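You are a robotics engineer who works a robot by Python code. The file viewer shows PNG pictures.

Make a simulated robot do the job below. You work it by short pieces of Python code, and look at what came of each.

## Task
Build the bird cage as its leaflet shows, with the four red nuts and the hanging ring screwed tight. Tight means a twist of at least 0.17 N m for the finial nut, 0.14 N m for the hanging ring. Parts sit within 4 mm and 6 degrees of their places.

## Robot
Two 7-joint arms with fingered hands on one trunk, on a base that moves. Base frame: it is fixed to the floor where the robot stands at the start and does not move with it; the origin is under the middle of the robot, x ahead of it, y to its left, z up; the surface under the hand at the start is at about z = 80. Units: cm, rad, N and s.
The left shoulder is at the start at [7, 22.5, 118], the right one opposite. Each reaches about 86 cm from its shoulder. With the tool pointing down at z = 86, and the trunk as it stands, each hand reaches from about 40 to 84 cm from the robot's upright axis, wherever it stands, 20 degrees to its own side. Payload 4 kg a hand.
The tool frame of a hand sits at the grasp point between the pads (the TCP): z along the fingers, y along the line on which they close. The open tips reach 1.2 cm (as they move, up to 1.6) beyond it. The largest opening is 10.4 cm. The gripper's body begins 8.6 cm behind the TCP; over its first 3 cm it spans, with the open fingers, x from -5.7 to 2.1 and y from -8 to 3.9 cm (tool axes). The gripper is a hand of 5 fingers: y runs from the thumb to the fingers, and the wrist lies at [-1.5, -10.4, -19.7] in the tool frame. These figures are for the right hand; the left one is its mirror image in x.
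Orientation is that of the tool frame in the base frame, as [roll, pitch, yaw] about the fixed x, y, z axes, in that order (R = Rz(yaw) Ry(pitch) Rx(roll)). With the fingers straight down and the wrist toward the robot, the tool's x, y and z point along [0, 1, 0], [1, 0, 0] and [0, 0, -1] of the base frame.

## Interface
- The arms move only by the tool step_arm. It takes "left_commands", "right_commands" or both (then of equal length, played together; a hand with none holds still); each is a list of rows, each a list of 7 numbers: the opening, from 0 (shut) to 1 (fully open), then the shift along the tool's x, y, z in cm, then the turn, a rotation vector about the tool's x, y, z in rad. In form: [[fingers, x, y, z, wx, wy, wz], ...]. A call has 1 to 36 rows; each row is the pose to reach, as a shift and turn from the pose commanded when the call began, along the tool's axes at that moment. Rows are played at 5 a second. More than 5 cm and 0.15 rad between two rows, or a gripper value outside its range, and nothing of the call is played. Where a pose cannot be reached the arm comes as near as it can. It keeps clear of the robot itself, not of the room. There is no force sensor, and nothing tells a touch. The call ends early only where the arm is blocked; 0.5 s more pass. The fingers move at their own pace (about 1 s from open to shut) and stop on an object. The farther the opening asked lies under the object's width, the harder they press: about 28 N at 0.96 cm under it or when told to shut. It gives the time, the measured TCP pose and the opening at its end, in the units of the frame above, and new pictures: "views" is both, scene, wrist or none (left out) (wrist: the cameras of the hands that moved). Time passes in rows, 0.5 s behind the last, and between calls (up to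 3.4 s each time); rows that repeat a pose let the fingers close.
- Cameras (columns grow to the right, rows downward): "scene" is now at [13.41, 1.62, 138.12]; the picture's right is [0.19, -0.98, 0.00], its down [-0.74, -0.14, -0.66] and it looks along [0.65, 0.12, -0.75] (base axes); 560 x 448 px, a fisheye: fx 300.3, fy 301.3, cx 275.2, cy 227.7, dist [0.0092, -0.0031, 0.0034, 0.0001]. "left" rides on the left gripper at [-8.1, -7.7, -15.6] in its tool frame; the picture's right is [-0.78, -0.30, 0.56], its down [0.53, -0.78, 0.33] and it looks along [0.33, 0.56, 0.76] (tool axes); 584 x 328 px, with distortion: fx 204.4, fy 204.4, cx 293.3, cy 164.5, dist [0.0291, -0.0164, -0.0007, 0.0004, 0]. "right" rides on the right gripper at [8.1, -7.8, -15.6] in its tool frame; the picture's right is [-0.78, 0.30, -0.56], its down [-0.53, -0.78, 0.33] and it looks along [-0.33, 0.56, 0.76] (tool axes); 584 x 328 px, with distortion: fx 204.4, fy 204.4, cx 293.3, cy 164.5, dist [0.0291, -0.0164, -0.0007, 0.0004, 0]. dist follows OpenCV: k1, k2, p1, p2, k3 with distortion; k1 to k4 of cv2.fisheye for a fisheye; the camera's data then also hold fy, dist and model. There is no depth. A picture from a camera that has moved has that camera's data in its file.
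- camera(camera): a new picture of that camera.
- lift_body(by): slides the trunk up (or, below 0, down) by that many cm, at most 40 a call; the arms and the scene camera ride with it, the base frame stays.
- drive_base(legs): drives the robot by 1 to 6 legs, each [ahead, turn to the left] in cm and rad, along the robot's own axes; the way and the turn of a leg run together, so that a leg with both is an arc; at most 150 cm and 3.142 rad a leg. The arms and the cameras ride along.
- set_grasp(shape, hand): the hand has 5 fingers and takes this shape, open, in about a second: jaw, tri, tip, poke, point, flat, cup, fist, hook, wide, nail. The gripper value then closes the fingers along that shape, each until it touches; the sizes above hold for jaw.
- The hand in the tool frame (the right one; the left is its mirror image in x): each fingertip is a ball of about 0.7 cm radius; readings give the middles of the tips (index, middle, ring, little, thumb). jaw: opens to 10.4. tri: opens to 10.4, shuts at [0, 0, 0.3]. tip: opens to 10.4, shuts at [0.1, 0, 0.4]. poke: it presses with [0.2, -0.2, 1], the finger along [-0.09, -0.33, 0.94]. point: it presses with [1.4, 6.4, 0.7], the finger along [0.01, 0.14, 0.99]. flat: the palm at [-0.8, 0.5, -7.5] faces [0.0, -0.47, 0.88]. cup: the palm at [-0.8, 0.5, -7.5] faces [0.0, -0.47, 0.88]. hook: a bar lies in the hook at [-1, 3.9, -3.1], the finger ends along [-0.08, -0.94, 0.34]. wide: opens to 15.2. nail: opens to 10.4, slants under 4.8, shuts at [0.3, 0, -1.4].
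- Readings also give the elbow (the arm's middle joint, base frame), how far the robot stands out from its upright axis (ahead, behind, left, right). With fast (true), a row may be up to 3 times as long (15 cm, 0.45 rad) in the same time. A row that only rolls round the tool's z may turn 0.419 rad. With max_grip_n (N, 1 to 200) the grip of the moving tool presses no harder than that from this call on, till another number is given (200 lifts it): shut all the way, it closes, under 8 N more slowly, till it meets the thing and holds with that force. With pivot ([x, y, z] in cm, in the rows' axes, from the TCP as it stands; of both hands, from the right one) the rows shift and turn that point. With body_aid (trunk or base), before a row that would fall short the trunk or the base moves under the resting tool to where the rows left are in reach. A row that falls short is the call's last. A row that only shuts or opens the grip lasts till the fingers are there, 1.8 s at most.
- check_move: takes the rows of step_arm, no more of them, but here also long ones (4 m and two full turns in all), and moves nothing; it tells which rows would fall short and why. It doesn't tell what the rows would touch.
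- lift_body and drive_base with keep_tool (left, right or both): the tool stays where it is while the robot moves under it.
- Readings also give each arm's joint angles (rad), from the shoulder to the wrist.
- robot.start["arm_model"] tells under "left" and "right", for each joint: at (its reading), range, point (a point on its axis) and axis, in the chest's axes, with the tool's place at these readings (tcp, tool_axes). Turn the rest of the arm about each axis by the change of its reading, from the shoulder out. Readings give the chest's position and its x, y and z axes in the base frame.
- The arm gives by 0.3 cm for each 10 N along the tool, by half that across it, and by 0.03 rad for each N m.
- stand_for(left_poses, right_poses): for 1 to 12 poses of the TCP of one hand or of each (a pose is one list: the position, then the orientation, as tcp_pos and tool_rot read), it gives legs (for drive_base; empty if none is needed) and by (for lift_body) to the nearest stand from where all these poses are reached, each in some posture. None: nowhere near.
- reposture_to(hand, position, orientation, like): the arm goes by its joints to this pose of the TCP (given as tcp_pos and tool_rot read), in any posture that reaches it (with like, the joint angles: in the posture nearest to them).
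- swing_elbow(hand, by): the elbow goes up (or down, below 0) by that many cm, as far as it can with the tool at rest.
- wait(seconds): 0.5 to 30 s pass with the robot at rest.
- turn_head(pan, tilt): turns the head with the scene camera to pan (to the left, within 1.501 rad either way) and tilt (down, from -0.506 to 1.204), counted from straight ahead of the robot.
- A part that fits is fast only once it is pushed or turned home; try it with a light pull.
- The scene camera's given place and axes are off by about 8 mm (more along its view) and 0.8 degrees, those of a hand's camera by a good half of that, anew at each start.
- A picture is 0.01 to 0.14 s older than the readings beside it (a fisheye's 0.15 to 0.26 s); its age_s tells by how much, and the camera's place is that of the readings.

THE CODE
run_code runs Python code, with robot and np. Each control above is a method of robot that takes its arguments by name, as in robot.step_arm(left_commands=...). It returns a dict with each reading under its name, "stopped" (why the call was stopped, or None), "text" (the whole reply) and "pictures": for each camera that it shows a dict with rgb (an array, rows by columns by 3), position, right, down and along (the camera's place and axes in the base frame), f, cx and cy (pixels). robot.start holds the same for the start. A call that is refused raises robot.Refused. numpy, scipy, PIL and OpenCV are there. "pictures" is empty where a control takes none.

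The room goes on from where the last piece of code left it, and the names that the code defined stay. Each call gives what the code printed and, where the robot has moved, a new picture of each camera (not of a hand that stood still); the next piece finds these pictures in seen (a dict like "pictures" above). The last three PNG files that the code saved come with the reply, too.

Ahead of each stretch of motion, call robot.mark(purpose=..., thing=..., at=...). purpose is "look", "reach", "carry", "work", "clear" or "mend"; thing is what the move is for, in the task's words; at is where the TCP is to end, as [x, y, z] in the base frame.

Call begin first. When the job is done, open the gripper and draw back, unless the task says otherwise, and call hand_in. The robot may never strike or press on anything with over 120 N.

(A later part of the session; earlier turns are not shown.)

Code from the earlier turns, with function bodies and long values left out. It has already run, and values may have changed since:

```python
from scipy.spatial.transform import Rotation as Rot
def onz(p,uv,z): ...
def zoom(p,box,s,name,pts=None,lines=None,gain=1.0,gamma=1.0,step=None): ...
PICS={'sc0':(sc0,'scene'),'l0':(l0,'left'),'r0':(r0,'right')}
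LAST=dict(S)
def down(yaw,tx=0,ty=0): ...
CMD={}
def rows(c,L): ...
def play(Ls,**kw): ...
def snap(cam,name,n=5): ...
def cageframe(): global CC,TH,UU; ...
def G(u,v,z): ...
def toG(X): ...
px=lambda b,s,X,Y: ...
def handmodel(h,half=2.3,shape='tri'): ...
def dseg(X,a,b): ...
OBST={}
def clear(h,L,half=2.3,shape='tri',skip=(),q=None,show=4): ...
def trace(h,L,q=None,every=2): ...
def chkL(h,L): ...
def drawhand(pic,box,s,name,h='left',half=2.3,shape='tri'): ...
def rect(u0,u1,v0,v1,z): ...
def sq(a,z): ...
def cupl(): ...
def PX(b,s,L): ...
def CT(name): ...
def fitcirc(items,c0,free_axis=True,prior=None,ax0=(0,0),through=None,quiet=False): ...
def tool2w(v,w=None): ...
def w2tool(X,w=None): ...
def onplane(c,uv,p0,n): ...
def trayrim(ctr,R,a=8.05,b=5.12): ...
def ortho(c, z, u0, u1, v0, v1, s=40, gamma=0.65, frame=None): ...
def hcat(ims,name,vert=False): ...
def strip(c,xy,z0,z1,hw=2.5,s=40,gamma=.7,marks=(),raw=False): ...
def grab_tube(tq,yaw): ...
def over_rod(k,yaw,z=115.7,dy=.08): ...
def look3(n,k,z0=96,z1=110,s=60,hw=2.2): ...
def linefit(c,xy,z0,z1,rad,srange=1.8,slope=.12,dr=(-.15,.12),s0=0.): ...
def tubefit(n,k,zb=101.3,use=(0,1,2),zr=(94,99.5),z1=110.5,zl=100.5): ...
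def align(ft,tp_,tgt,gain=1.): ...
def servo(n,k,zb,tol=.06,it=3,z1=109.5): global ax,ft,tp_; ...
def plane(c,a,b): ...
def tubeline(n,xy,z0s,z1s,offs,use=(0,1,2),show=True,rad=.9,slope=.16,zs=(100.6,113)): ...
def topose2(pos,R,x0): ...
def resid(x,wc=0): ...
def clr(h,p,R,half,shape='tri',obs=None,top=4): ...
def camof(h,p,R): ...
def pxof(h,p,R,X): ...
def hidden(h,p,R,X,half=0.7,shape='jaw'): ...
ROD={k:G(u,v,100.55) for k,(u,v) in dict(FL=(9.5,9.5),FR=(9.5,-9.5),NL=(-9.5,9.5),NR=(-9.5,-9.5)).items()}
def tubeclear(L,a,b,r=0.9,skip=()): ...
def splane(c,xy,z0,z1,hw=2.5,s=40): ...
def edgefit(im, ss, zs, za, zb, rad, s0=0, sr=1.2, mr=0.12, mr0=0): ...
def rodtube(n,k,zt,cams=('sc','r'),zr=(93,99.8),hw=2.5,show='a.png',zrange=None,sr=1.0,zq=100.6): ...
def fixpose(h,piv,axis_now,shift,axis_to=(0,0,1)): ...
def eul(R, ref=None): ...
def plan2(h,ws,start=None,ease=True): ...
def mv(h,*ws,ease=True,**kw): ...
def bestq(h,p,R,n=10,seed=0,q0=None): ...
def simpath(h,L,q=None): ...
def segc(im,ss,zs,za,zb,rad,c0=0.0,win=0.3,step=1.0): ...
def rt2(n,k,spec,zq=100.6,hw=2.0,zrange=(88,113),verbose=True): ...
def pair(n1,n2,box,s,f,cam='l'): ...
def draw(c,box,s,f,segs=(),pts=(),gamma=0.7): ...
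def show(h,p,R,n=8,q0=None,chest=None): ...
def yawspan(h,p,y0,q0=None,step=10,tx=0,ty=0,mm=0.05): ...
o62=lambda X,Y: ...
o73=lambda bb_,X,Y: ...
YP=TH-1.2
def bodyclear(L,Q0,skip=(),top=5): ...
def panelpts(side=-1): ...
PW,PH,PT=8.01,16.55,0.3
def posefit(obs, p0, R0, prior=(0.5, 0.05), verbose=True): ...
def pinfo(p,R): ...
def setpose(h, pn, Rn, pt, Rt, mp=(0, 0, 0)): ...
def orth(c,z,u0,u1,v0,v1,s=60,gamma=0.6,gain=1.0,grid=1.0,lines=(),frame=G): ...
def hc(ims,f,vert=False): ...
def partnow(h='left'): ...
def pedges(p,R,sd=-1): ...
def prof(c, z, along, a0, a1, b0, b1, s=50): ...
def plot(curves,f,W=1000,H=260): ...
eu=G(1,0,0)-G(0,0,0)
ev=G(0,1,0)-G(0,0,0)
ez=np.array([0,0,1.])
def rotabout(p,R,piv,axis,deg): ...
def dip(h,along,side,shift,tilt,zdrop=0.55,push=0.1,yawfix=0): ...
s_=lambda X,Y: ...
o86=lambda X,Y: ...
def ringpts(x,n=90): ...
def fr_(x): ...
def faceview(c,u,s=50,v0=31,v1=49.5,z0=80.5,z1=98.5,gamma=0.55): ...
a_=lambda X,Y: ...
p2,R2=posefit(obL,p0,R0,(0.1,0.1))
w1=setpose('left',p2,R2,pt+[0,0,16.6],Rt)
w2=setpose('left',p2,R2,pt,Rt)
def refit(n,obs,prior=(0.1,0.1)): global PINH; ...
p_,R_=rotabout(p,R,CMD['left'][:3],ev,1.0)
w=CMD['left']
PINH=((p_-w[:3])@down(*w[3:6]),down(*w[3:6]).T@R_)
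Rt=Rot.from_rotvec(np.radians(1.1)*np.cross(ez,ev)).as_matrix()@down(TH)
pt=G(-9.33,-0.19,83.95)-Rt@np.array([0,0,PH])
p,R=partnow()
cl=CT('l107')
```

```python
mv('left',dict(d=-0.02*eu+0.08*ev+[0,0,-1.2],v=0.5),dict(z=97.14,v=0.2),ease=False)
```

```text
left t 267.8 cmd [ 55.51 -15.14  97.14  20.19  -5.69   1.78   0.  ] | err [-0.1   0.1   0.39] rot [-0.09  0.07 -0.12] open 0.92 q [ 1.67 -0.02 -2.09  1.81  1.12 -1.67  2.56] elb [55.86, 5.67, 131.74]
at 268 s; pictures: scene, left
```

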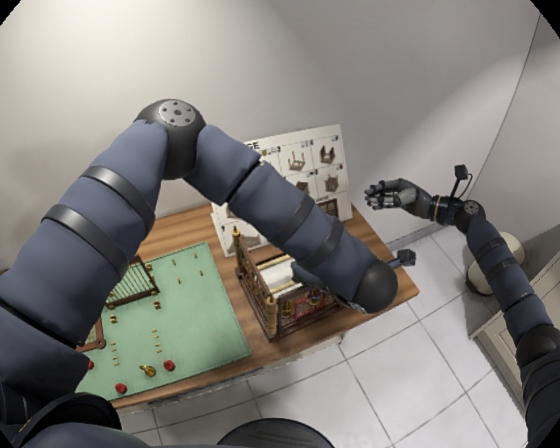

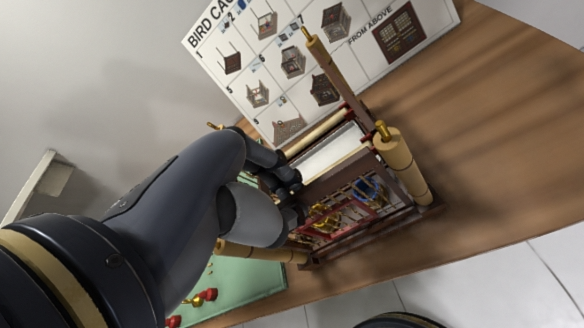

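```python
robot.mark(purpose='clear',thing='door panel',at=[55.5,-15.1,103])
mv('left',dict(z=97.35,n=1),dict(o=0.2,n=3),dict(z=103,v=2),ease=False)
snap('left','l108'); cl=CT('l108')
for i,z in enumerate((97.8,94,90)): OBST['pN_%d'%i]=(G(-9.2,-8,z),G(-9.2,8,z),0.4)
hc([orth(cl,98.2,-11.5,-3,-11,11,45,gamma=0.7)],'b.png',True)
L=plan2('left',[dict(p=G(-3,8,105),tx=-2.5,ty=0,v=3.5),dict(p=G(11,32,104),v=4.3),dict(p=G(13.85,40.25,101),yaw=YP,o=0.17,v=2.8)])
clear('left',L,1.0,'tri'); t=robot.check_move(left_commands=rows(CMD['left'],L))['text']; print(t)
if t.startswith('every row'):
    robot.mark(purpose='reach',thing='back panel',at=list(map(float,G(13.85,40.25,96.7))))
    play({'left':L+[L[-1]]}); snap('left','l109'); cl=CT('l109')
    hc([orth(cl,97.5,12,16,30.5,45,70,gamma=0.6,grid=0.5)],'a.png')
    plot([('v33',prof(cl,97.5,'v',32.5,34,12.5,15.4)),('v38',prof(cl,97.5,'v',37,38.5,12.5,15.4)),('end',prof(cl,97.5,'u',13.55,13.8,31,33.5))],'c.png',W=1000,H=150)
```

```text
left t 270.2 cmd [ 55.51 -15.14 103.    20.19  -5.69   1.78   0.2 ] | err [-0.18 -0.06  0.15] rot [-0.11  0.13 -0.24] open 2.11 q [ 1.77  0.01 -2.    1.87  1.21 -1.72  2.51] elb [55.91, 6.49, 135.72]
ik err 0.0 margin 0.14 q [ 1.47  1.72 -1.84  2.24  0.62 -1.1   1.47] elbow [ 32.23  49.9  129.72] [('w2', 2.4, 12, (0.0, -1.0, 0.0)), ('pN', 4.3, 0, (0.0, -1.0, 0.0)), ('rodNL', 5.3, 1, (0.0, -1.0, 0.0)), ('pL', 5.5, 2, (1.0, 1.0, 0.0))]
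every row is in reach
left fingertips at the last pose, as now bent (base frame): [[66.0, 30.6, 100.8], [65.4, 32.3, 100.9], [62.4, 33.0, 106.7], [62.0, 34.0, 107.3], [62.4, 30.4, 100.7]]
left t 273.5 cmd [ 64.08  30.84 101.    18.29  -2.5    0.     0.17] | err [-0.02  0.02  0.06] rot [ 0.09  0.09 -0.12] open 1.72 q [ 1.79  1.75 -2.11  2.25  0.64 -1.14  1.39] elb [31.38, 49.82, 128.03]
at 273 s; pictures: scene, left, b.png, a.png, c.png
```

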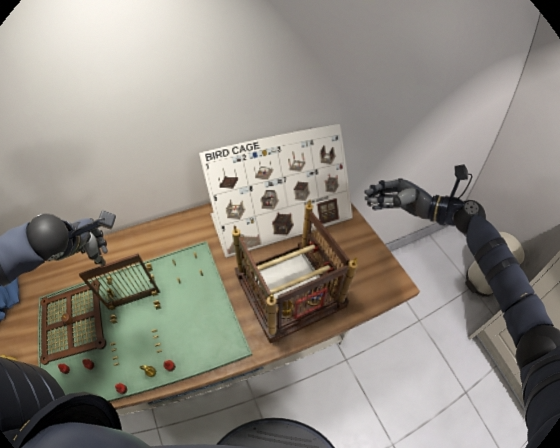

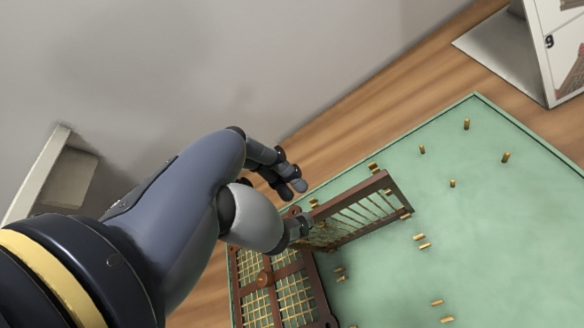

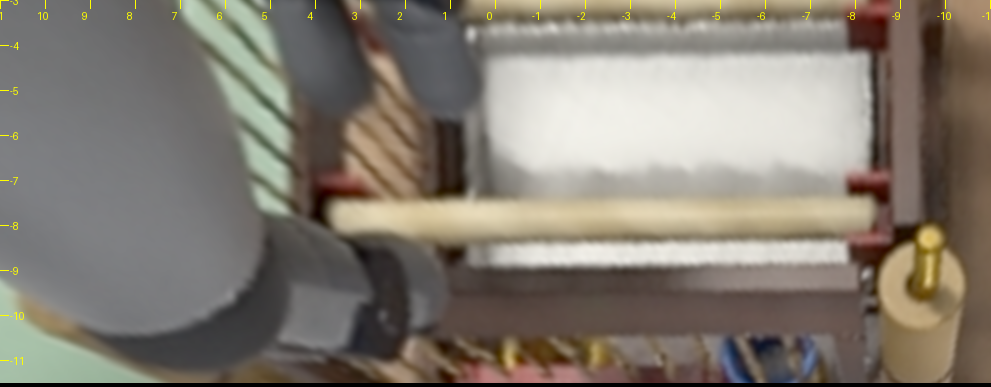

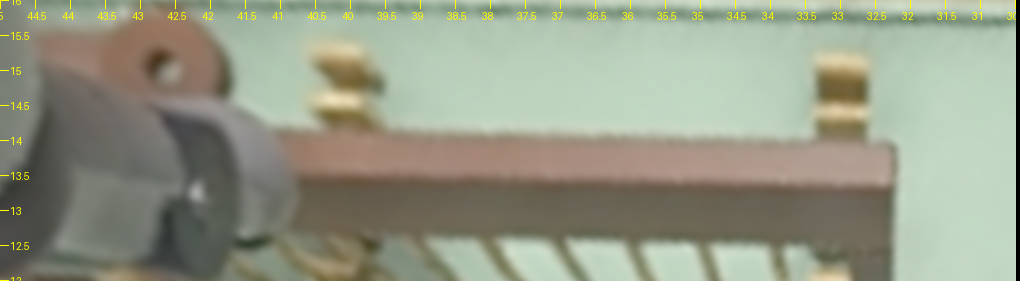

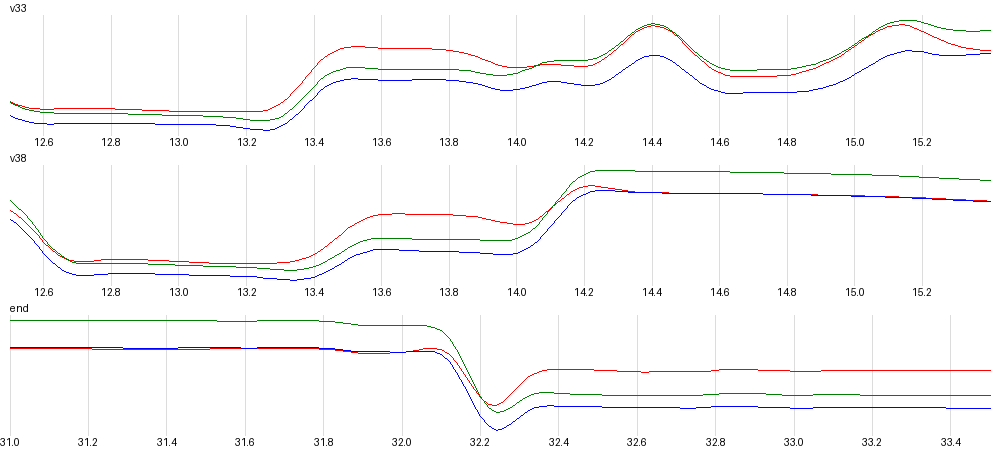

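```python
pg=G(13.86,40.2,96.75)
mv('left',dict(p=pg+[0,0,2.3],v=1.5),dict(p=pg,v=1.3),dict(o=0.0),max_grip_n=14,ease=False)
print(LAST['left_fingertips'])
for k in list(OBST):
    if k.startswith('w2'): del OBST[k]
L=plan2('left',[dict(d=[0,0,2.6],v=0.9),dict(p=G(13.3,35,107),v=3.2),dict(p=G(11.5,24,118.3),v=4),dict(p=G(10,12,119.3),yaw=TH,v=4),dict(p=G(9.2,1.5,118.5),v=3.5),dict(p=G(9.05,-0.1,117.2),v=1)])
bodyclear(L[2:],panelpts(0)); t=robot.check_move(left_commands=rows(CMD['left'],L))['text']; print(len(L),t)
if t.startswith('every row') and LAST['left_opening']>0.1:
    robot.mark(purpose='carry',thing='back panel',at=list(map(float,G(9.2,0,97.2))))
    play({'left':L+[L[-1]]}); print(LAST['left_fingertips'])
    snap('left','l110'); snap('scene','sc110')
    zoom(CT('l110'),(270,110,450,270),6,'a.png',gamma=0.6)
```

```text
left t 275.9 cmd [64.1  30.79 96.75 18.29 -2.5   0.    0.  ] | err [-0.03  0.02  0.08] rot [ 0.11  0.04 -0.  ] open 0.34 q [ 1.72  1.68 -2.2   2.19  0.51 -1.05  1.54] elb [33.35, 49.66, 128.32]
[[-0.98, 0.72, 0.41], [0.93, 0.68, 0.33], [2.47, -0.7, -5.97], [3.57, -0.87, -6.66], [-0.01, -1.0, 0.18]]
[('rodFR', (1.3, 15)), ('rodFL', (1.4, 14)), ('onFR', (3.0, 15)), ('onFL', (3.0, 15)), ('pR', (3.4, 15))]
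18 every row is in reach
left fingertips at the last pose, as now bent (base frame): [[74.0, -9.4, 116.9], [73.4, -7.6, 116.9], [71.2, -6.7, 123.3], [70.8, -5.7, 123.9], [72.1, -9.1, 117.1]]
left t 280.2 cmd [ 73.02  -8.8  117.2   19.49  -2.5    0.     0.  ] | err [-0.01  0.19  0.2 ] rot [-0.16 -0.24 -0.12] open 0.3 q [ 1.87  0.41 -1.75  1.62  1.17 -1.67  1.81] elb [57.08, 19.54, 138.3]
[[-0.85, 0.65, 0.42], [0.93, 0.68, 0.33], [2.51, -0.4, -6.6], [3.76, -0.48, -7.0], [0.05, -1.0, 0.21]]
at 280 s; pictures: scene, left, a.png
```

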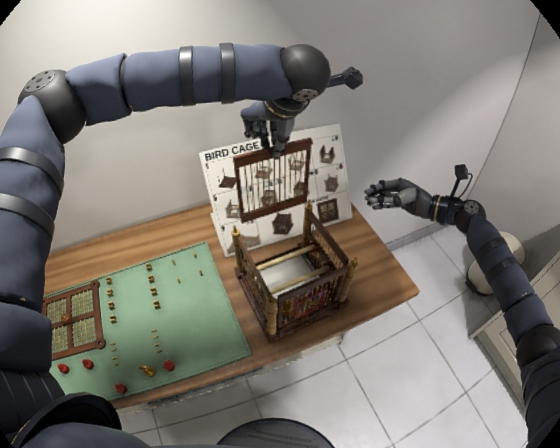

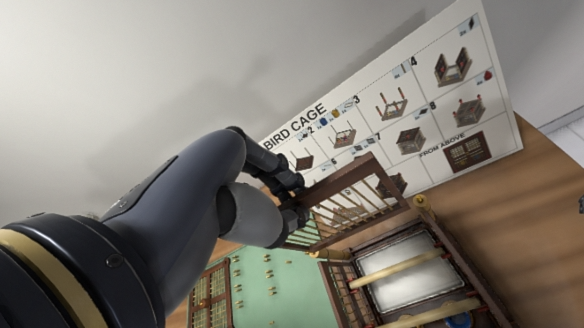

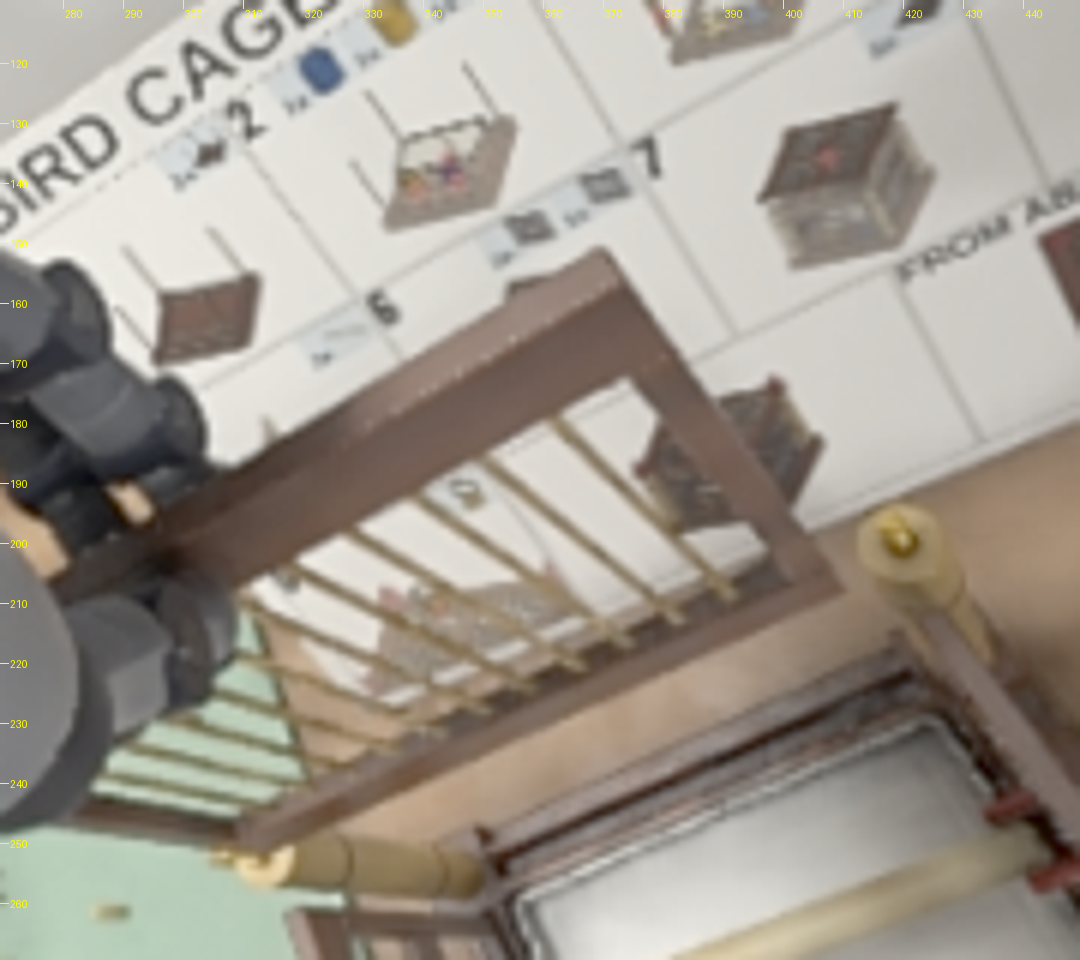

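```python
import inspect
a_=lambda X,Y: px((270,110),6,X,Y)
c=CT('l110')
obs=[(c,(-PW,PT,0),a_(601,246),1),(c,(-PW,-PT,0),a_(623,281),1),(c,(-PW,-PT,PH),a_(843,591),1),(c,(PW,-PT,PH),a_(256,850),1),
     (c,((-PW,PT,0),(PW,PT,0)),a_(235,468),1),(c,((-PW,PT,0),(PW,PT,0)),a_(55,582),1),(c,((-PW,-PT,PH),(PW,-PT,PH)),a_(540,724),1)]
p,R=posefit(obs,CMD['left'][:3]+[0,0,0.85],down(TH)); pinfo(p,R)
draw(c,(270,110,440,270),6,'a.png',pedges(p,R),[(ROD['FR'],'FR'),(ROD['FL'],'FL')])
```

```text
res [ 0.1  0.4  0.2  0.3 -0.1 -0.7  0.4  0.7 -0.1 -0.9  0.1]
top-x [  9.02  -7.96 117.81]  top+x [  9.31   8.06 117.81]  bot-x [  8.65  -7.95 101.26]  bot+x [  8.93   8.06 101.27]
at 280 s; pictures: a.png
```

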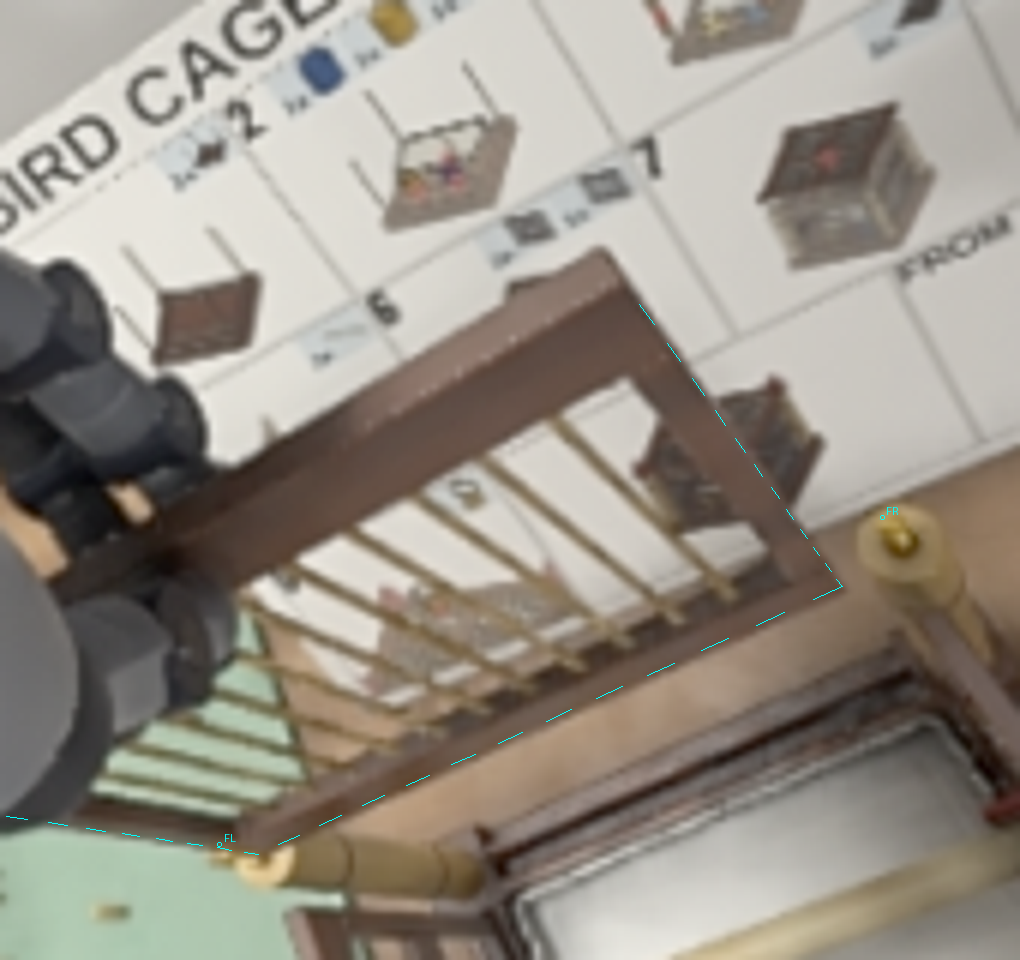

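```python
w=CMD['left']; Rw=down(*w[3:6]); PINH=(Rw.T@(p-w[:3]),Rw.T@R); print(PINH)
c=CT('l110')
I=orth(c,83.35,6.5,12,-11,11,45,0.6,1.2,1.0); I.save('a.png')
plot([('v-6..-3',prof(c,83.35,'v',-6,-3,7,11)),('v-1..2',prof(c,83.35,'v',-1,2,7,11)),('v3..6',prof(c,83.35,'v',3,6,7,11))],'b.png')
for k,uv in (('FR',a_(897,525)),('FL',a_(220,855))): print(k,toG(onz(c,uv,100.55)))
```

```text
(array([ 0.15,  0.14, -0.6 ]), array([[ 1.  , -0.02,  0.  ],
       [ 0.02,  1.  , -0.07],
       [ 0.  ,  0.07,  1.  ]]))
FR [  9.21  -9.65 100.55]
FL [  9.24   9.59 100.55]
at 280 s; pictures: a.png, b.png
```

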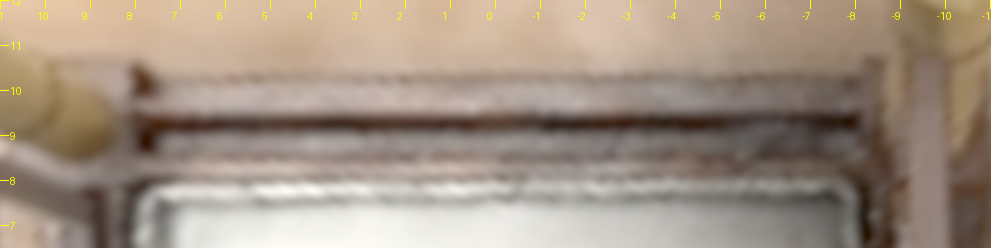

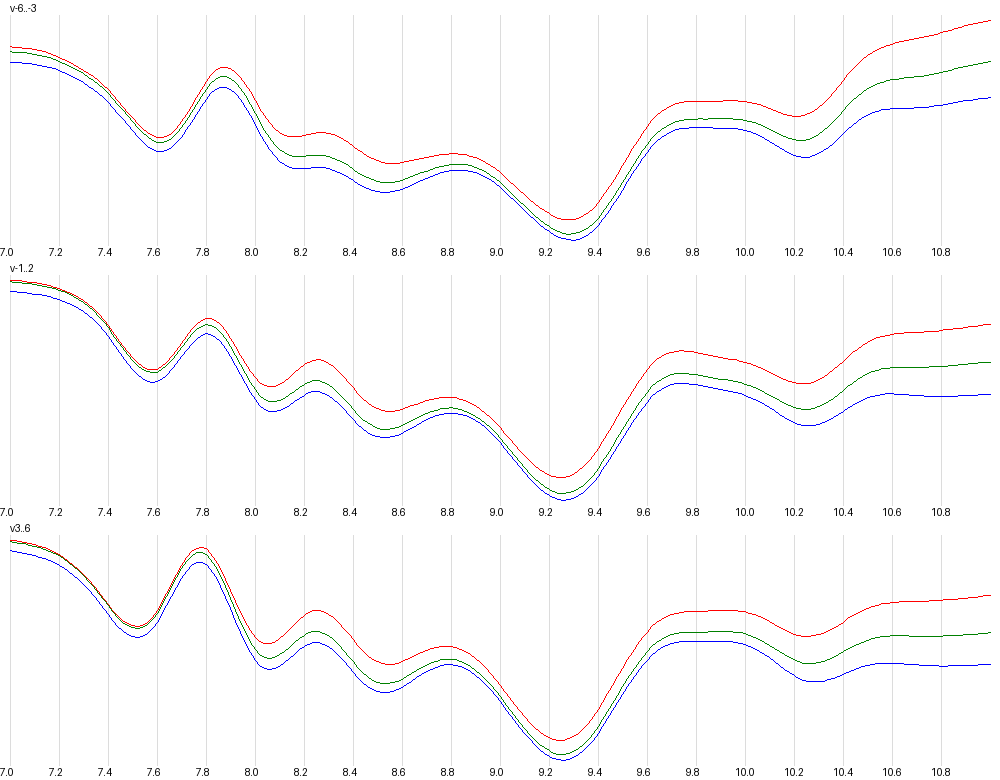

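```python
Rt=Rot.from_rotvec(np.radians(1.1)*np.cross(ez,ev)).as_matrix()@down(TH); pt=G(9.03,-0.2,84.1)-Rt@np.array([0,0,PH])
pn,Rn=partnow()
w1=setpose('left',pn,Rn,pt+[0,0,16.6],Rt); w2=setpose('left',pn,Rn,pt,Rt); w2['v']=2.2
print(toG(w1['p']),toG(w2['p']),eul(w2['R'])); pinfo(pt,Rt)
L=plan2('left',[w1,w2]); print(len(L)); clear('left',L,half=1.0)
print(robot.check_move(left_commands=rows(CMD['left'],L))['text'][:400])
```

```text
[  8.93  -0.04 116.64] [  8.93  -0.04 100.04] [20.52 -3.79 -1.13]
top-x [  9.03  -7.89 100.8 ]  top+x [  9.03   8.13 100.49]  bot-x [ 9.03 -8.21 84.25]  bot+x [ 9.03  7.81 83.95]  
9
ik err 0.0 margin 0.35 q [ 1.55  0.38 -1.86  1.61  0.86 -1.53  2.02] elbow [ 58.14  18.4  128.09] [('rodFL', 5.4, 8, (5.0, 3.0, -4.0)), ('onFL', 6.8, 8, (5.0, 3.0, -4.0)), ('onFR', 7.2, 8, (-1.0, 1.0, 0.0)), ('rodFR', 7.5, 8, (-1.0, 1.0, 0.0))]
every row is in reach
left fingertips at the last pose, as now bent (base frame): [[73.9, -9.3, 99.8], [73.2, -7.6, 99.8], [71.2, -6.5, 106.7], [70.6, -5.5, 107.0], [72.0, -9.0, 99.9]]
at 280 s; pictures: scene
```

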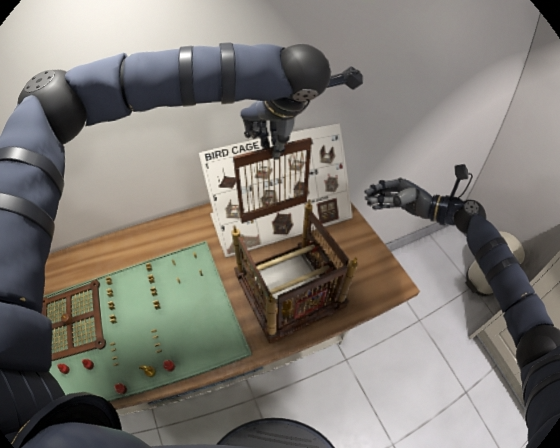

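```python
robot.mark(purpose='carry',thing='plain back panel',at=[float(x) for x in w2['p']])
play({'left':L}); snap('left','l111'); c=CT('l111'); pn,Rn=partnow(); pinfo(pn,Rn)
draw(c,(270,110,440,270),6,'a.png',pedges(pn,Rn),[(ROD['FR'],'FR'),(ROD['FL'],'FL')])
I=orth(c,83.35,6.5,12,-11,11,45,0.6,1.2,1.0,lines=pedges(pn,Rn)); I.save('b.png')
plot([('v-7..-5',prof(c,83.35,'v',-7,-5,7,11)),('v-1..2',prof(c,83.35,'v',-1,2,7,11)),('v4..7',prof(c,83.35,'v',4,7,7,11))],'c.png')
```

```text
left t 282.5 cmd [ 72.88  -8.79 100.04  20.52  -3.79  -1.13   0.  ] | err [-0.16  0.08  0.08] rot [-0.11 -0.07 -0.11] open 0.3 q [ 1.56  0.38 -1.9   1.61  0.87 -1.5   2.05] elb [58.22, 18.22, 129.45]
top-x [  9.03  -7.89 100.8 ]  top+x [  9.03   8.13 100.49]  bot-x [ 9.03 -8.21 84.25]  bot+x [ 9.03  7.81 83.95]
at 283 s; pictures: scene, left, a.png, b.png, c.png
```

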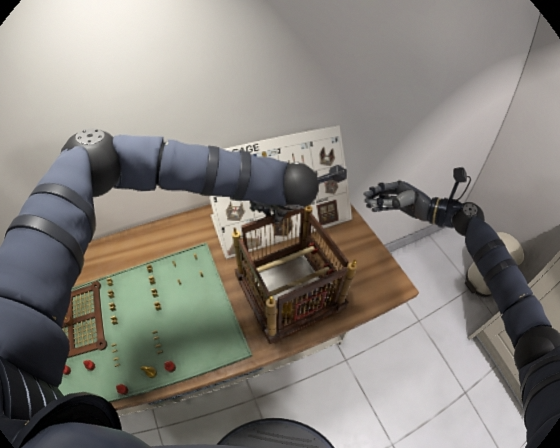

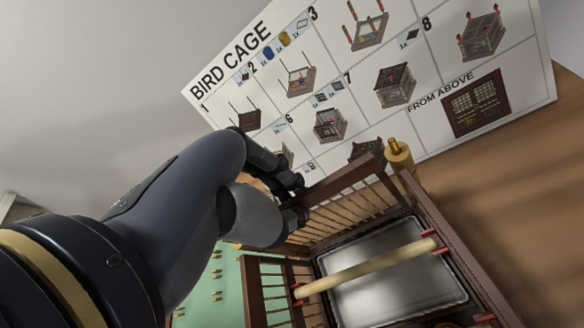

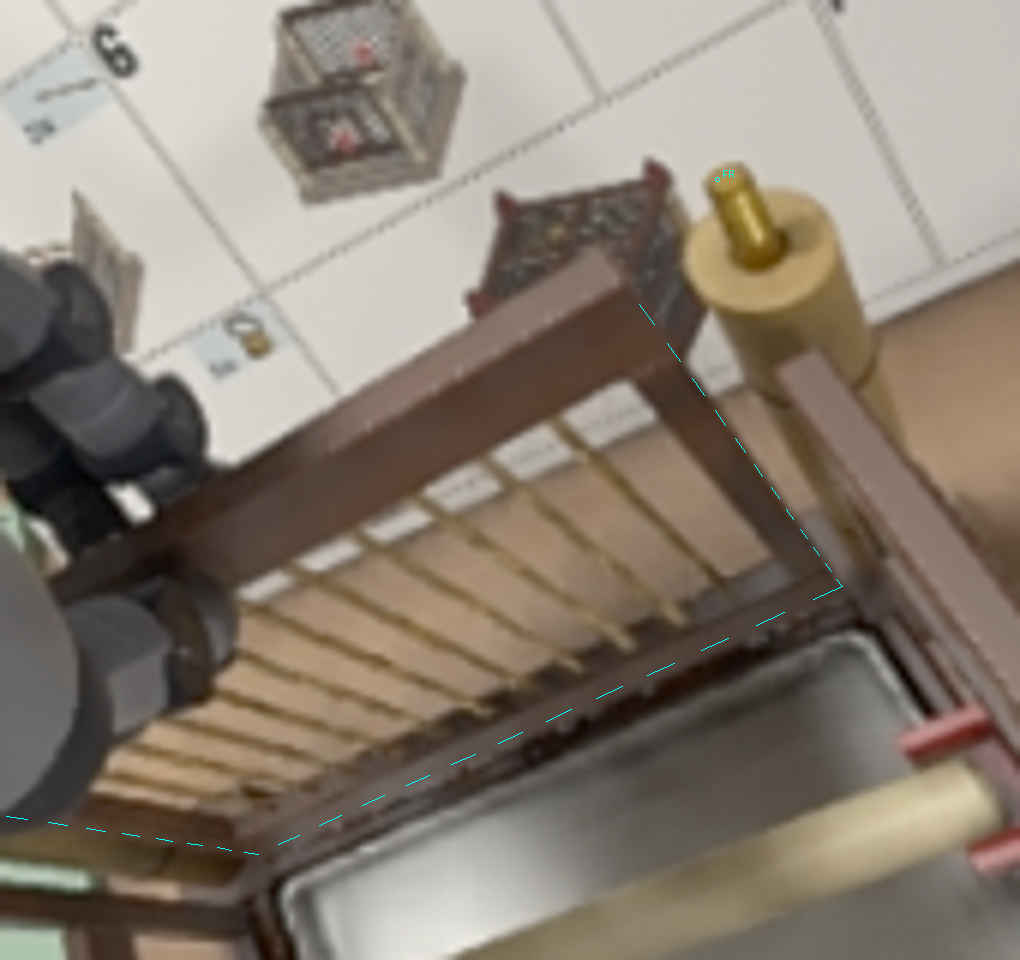

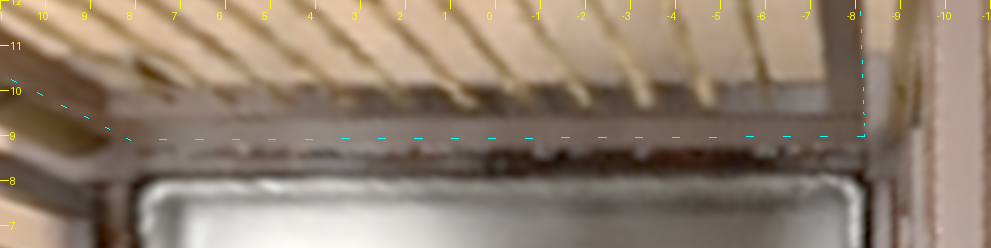

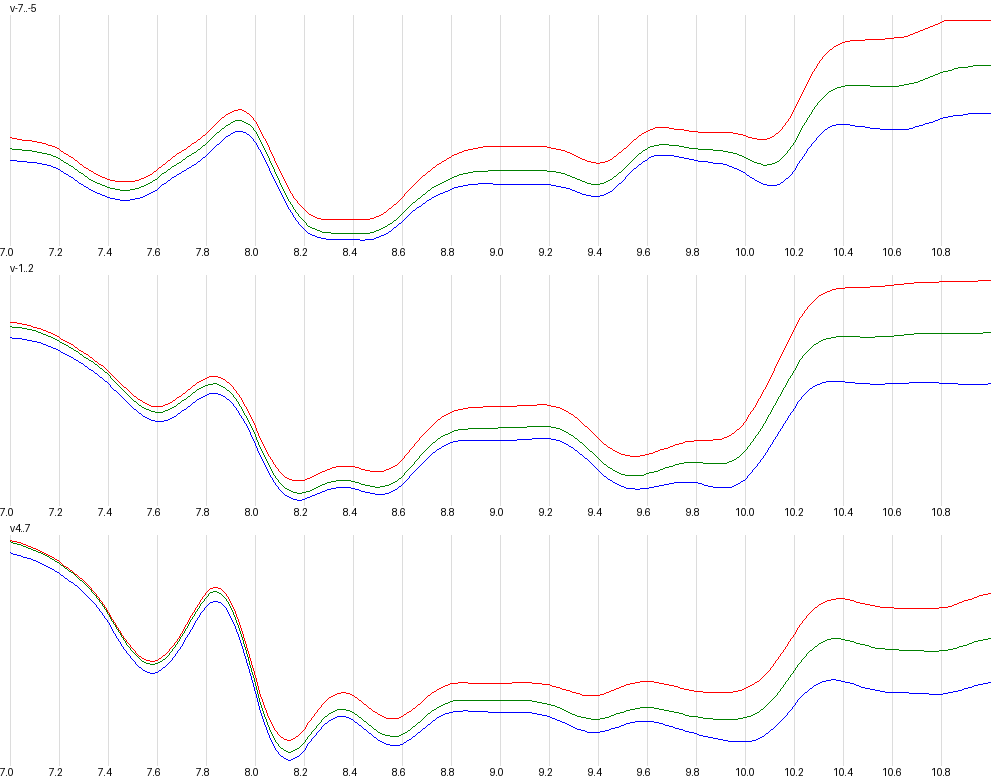

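```python
robot.mark(purpose='carry',thing='plain back panel',at=[72.9,-8.8,97.2])
dip('left',ev,eu,0.03*eu,1.1,0.55,0.1)
snap('left','l112'); pair(111,112,(270,110,440,270),4,'a.png'); pinfo(*partnow())
```

```text
left t 284.3 cmd [72.99 -9.   98.89 20.52 -3.81 -0.03  0.  ] | err [-0.1   0.24  0.22] rot [-0.18 -0.08  0.  ] open 0.33 q [ 1.54  0.36 -1.91  1.58  0.87 -1.5   2.04] elb [58.19, 17.61, 128.7]
top-x [ 9.06 -8.14 99.5 ]  top+x [ 9.06  7.88 99.5 ]  bot-x [ 9.06 -8.14 82.95]  bot+x [ 9.06  7.88 82.95]
at 284 s; pictures: scene, left, a.png
```

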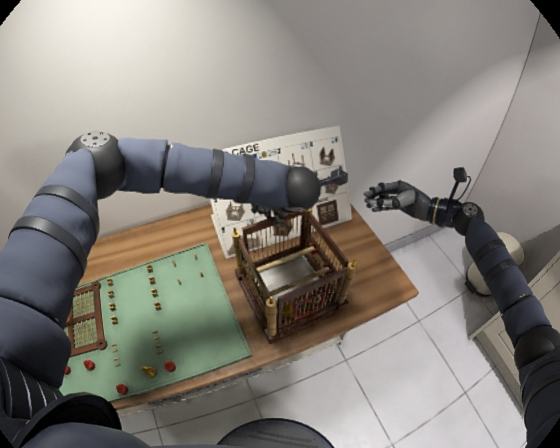

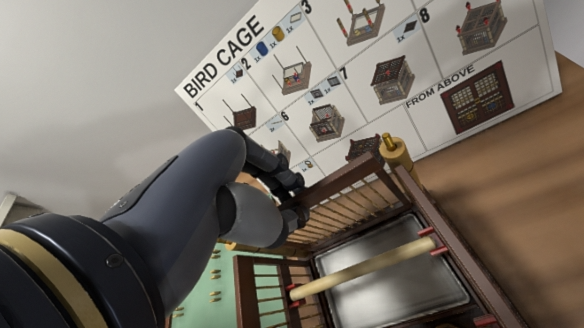

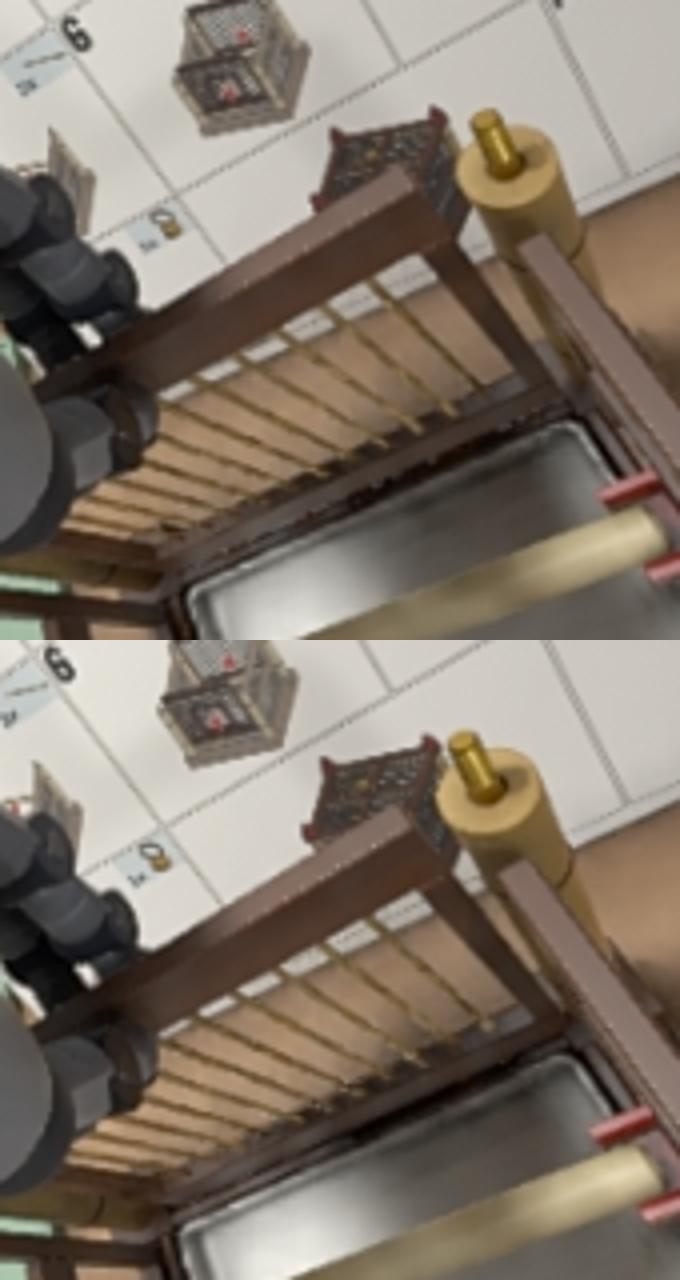

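```python
c=CT('l112'); pn,Rn=partnow()
draw(c,(290,150,440,280),7,'a.png',pedges(pn,Rn),[(ROD['FR'],'FR'),(ROD['FL'],'FL')],gamma=0.5)
I=[orth(CT(n),83.35,6.5,12,-11,11,45,0.5,1.3,1.0) for n in ('l110','l111','l112')]; hc(I,'b.png',True)
plot([('v-7..-5',prof(c,83.35,'v',-7,-5,7,11)),('v-1..2',prof(c,83.35,'v',-1,2,7,11)),('v4..7',prof(c,83.35,'v',4,7,7,11))],'c.png')
```

```text
at 284 s; pictures: a.png, b.png, c.png
```

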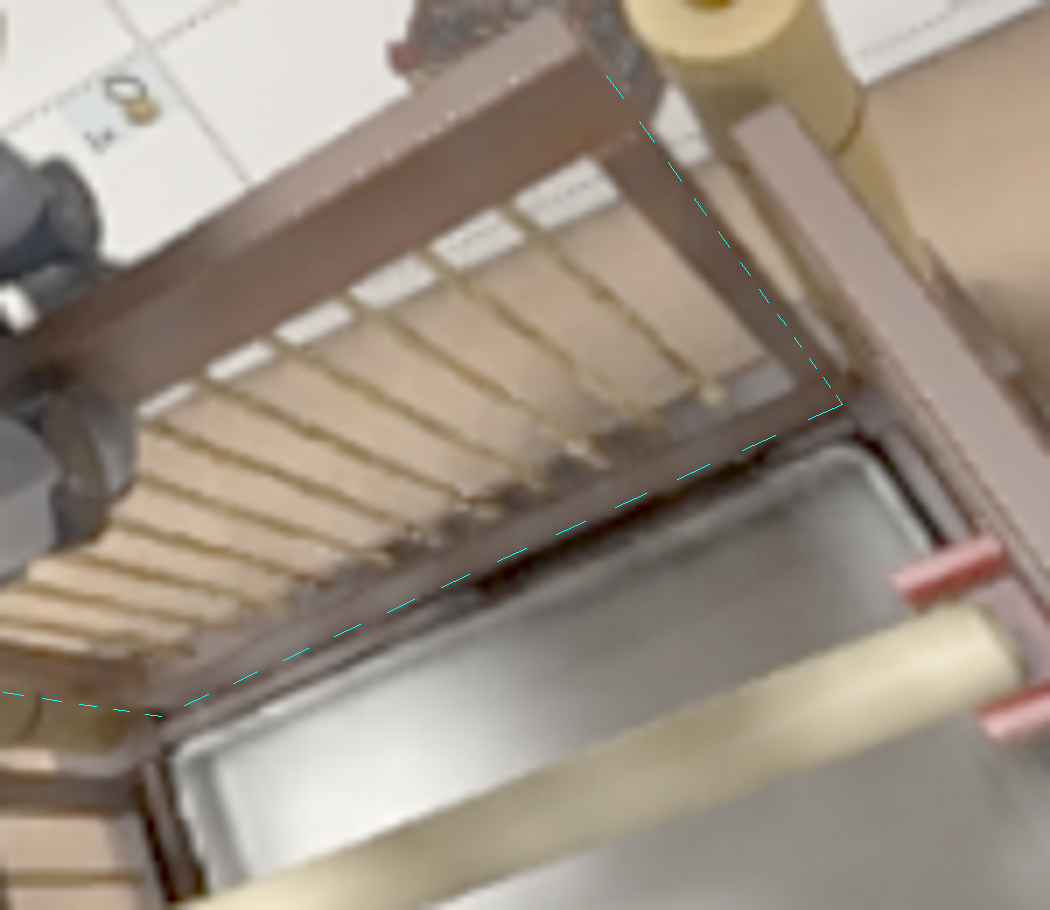

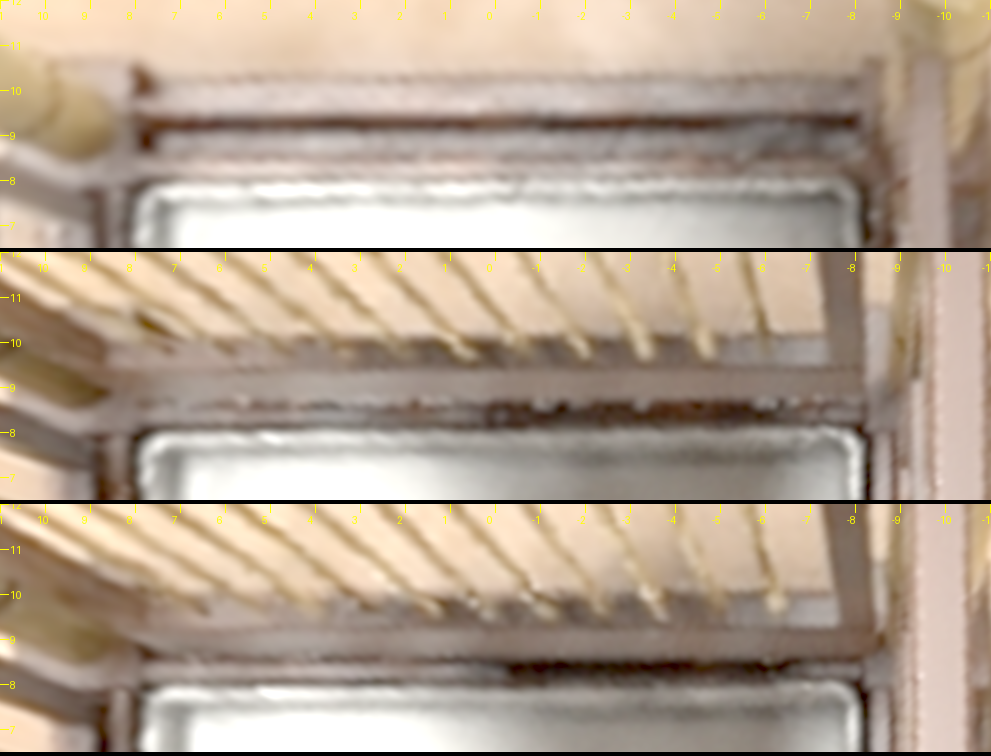

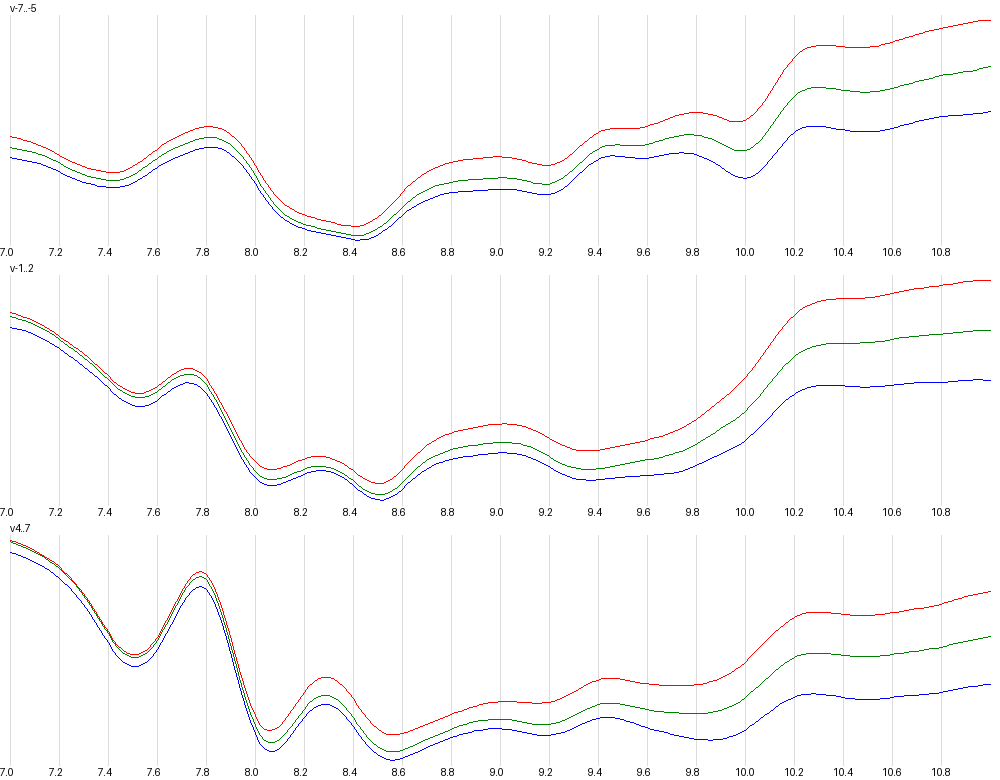

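```python
ims=[]
for n in ('l111','l112'):
    c=CT(n); ims.append(draw(c,(360,140,425,225),8,'t.png',pedges(*[(lambda w:(w[:3]+down(*w[3:6])@PINH[0],down(*w[3:6])@PINH[1]))(PICS[n][0]['cmd']['left'])][0]),gamma=0.5))
hc(ims,'a.png')
ims=[]
for n in ('l111','l112'):
    c=CT(n); ims.append(draw(c,(285,225,345,275),9,'t.png',pedges(*[(lambda w:(w[:3]+down(*w[3:6])@PINH[0],down(*w[3:6])@PINH[1]))(PICS[n][0]['cmd']['left'])][0]),gamma=0.45))
hc(ims,'b.png')
```

```text
at 284 s; pictures: a.png, t.png, b.png
```

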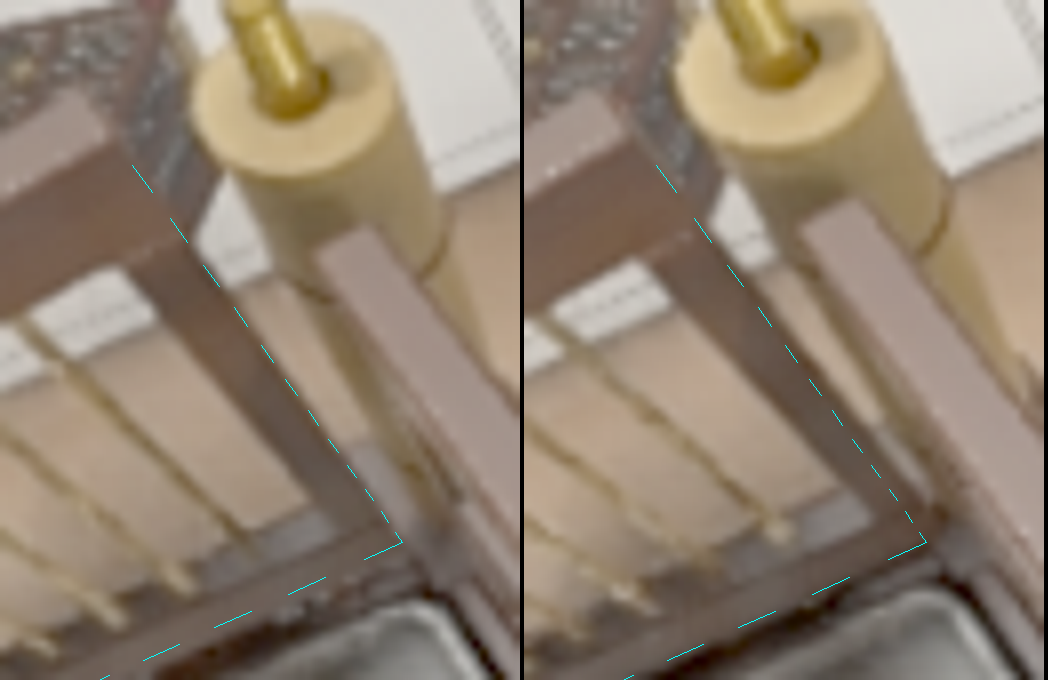

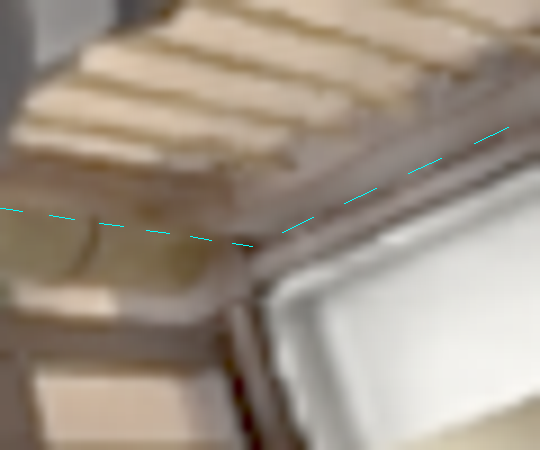

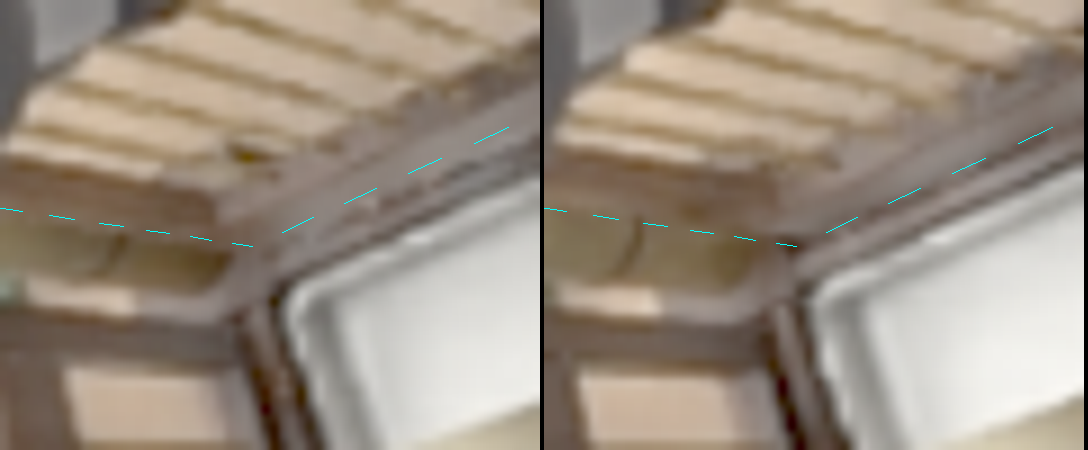

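```python
w=CMD['left']; Rw=down(*w[3:6]); pn,Rn=partnow()
p2,R2=rotabout(pn,Rn,w[:3]+[0,0,-0.2],eu,-1.25); pinfo(p2,R2)
if toG(p2+R2@np.array([0,0,PH]))[1]>toG(pn+Rn@np.array([0,0,PH]))[1]:
    p2,R2=rotabout(pn,Rn,w[:3]+[0,0,-0.2],eu,1.25); pinfo(p2,R2)
PINH=(Rw.T@(p2-w[:3]),Rw.T@R2)
robot.mark(purpose='mend',thing='plain back panel',at=[72.9,-8.7,98.3])
mv('left',dict(d=0.25*ez+0.1*ev,n=1),dict(d=0.35*ev,n=2),dict(d=-0.8*ez,n=3),ease=False)
snap('left','l113'); pinfo(*partnow())
ims=[]
for n in ('l112','l113'):
    c=CT(n); ims.append(draw(c,(360,140,425,225),8,'t.png',pedges(*[(lambda w:(w[:3]+down(*w[3:6])@PINH[0],down(*w[3:6])@PINH[1]))(PICS[n][0]['cmd']['left'])][0]),gamma=0.5))
I=[orth(CT(n),83.35,6.5,12,-11,11,45,0.5,1.3,1.0) for n in ('l112','l113')]; hc(I,'b.png',True)
hc(ims,'a.png')
```

```text
top-x [ 9.06 -8.12 99.67]  top+x [ 9.06  7.9  99.32]  bot-x [ 9.06 -8.48 83.13]  bot+x [ 9.06  7.53 82.78]  
left t 285.8 cmd [72.84 -8.58 98.34 20.52 -3.81 -0.03  0.  ] | err [0.11 0.08 0.22] rot [-0.22  0.03 -0.11] open 0.33 q [ 1.53  0.37 -1.91  1.58  0.85 -1.5   2.04] elb [58.21, 17.77, 128.27]
top-x [ 9.06 -7.67 99.12]  top+x [ 9.06  8.35 98.77]  bot-x [ 9.06 -8.03 82.58]  bot+x [ 9.06  7.98 82.23]
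at 286 s; pictures: scene, left, t.png, b.png, a.png
```

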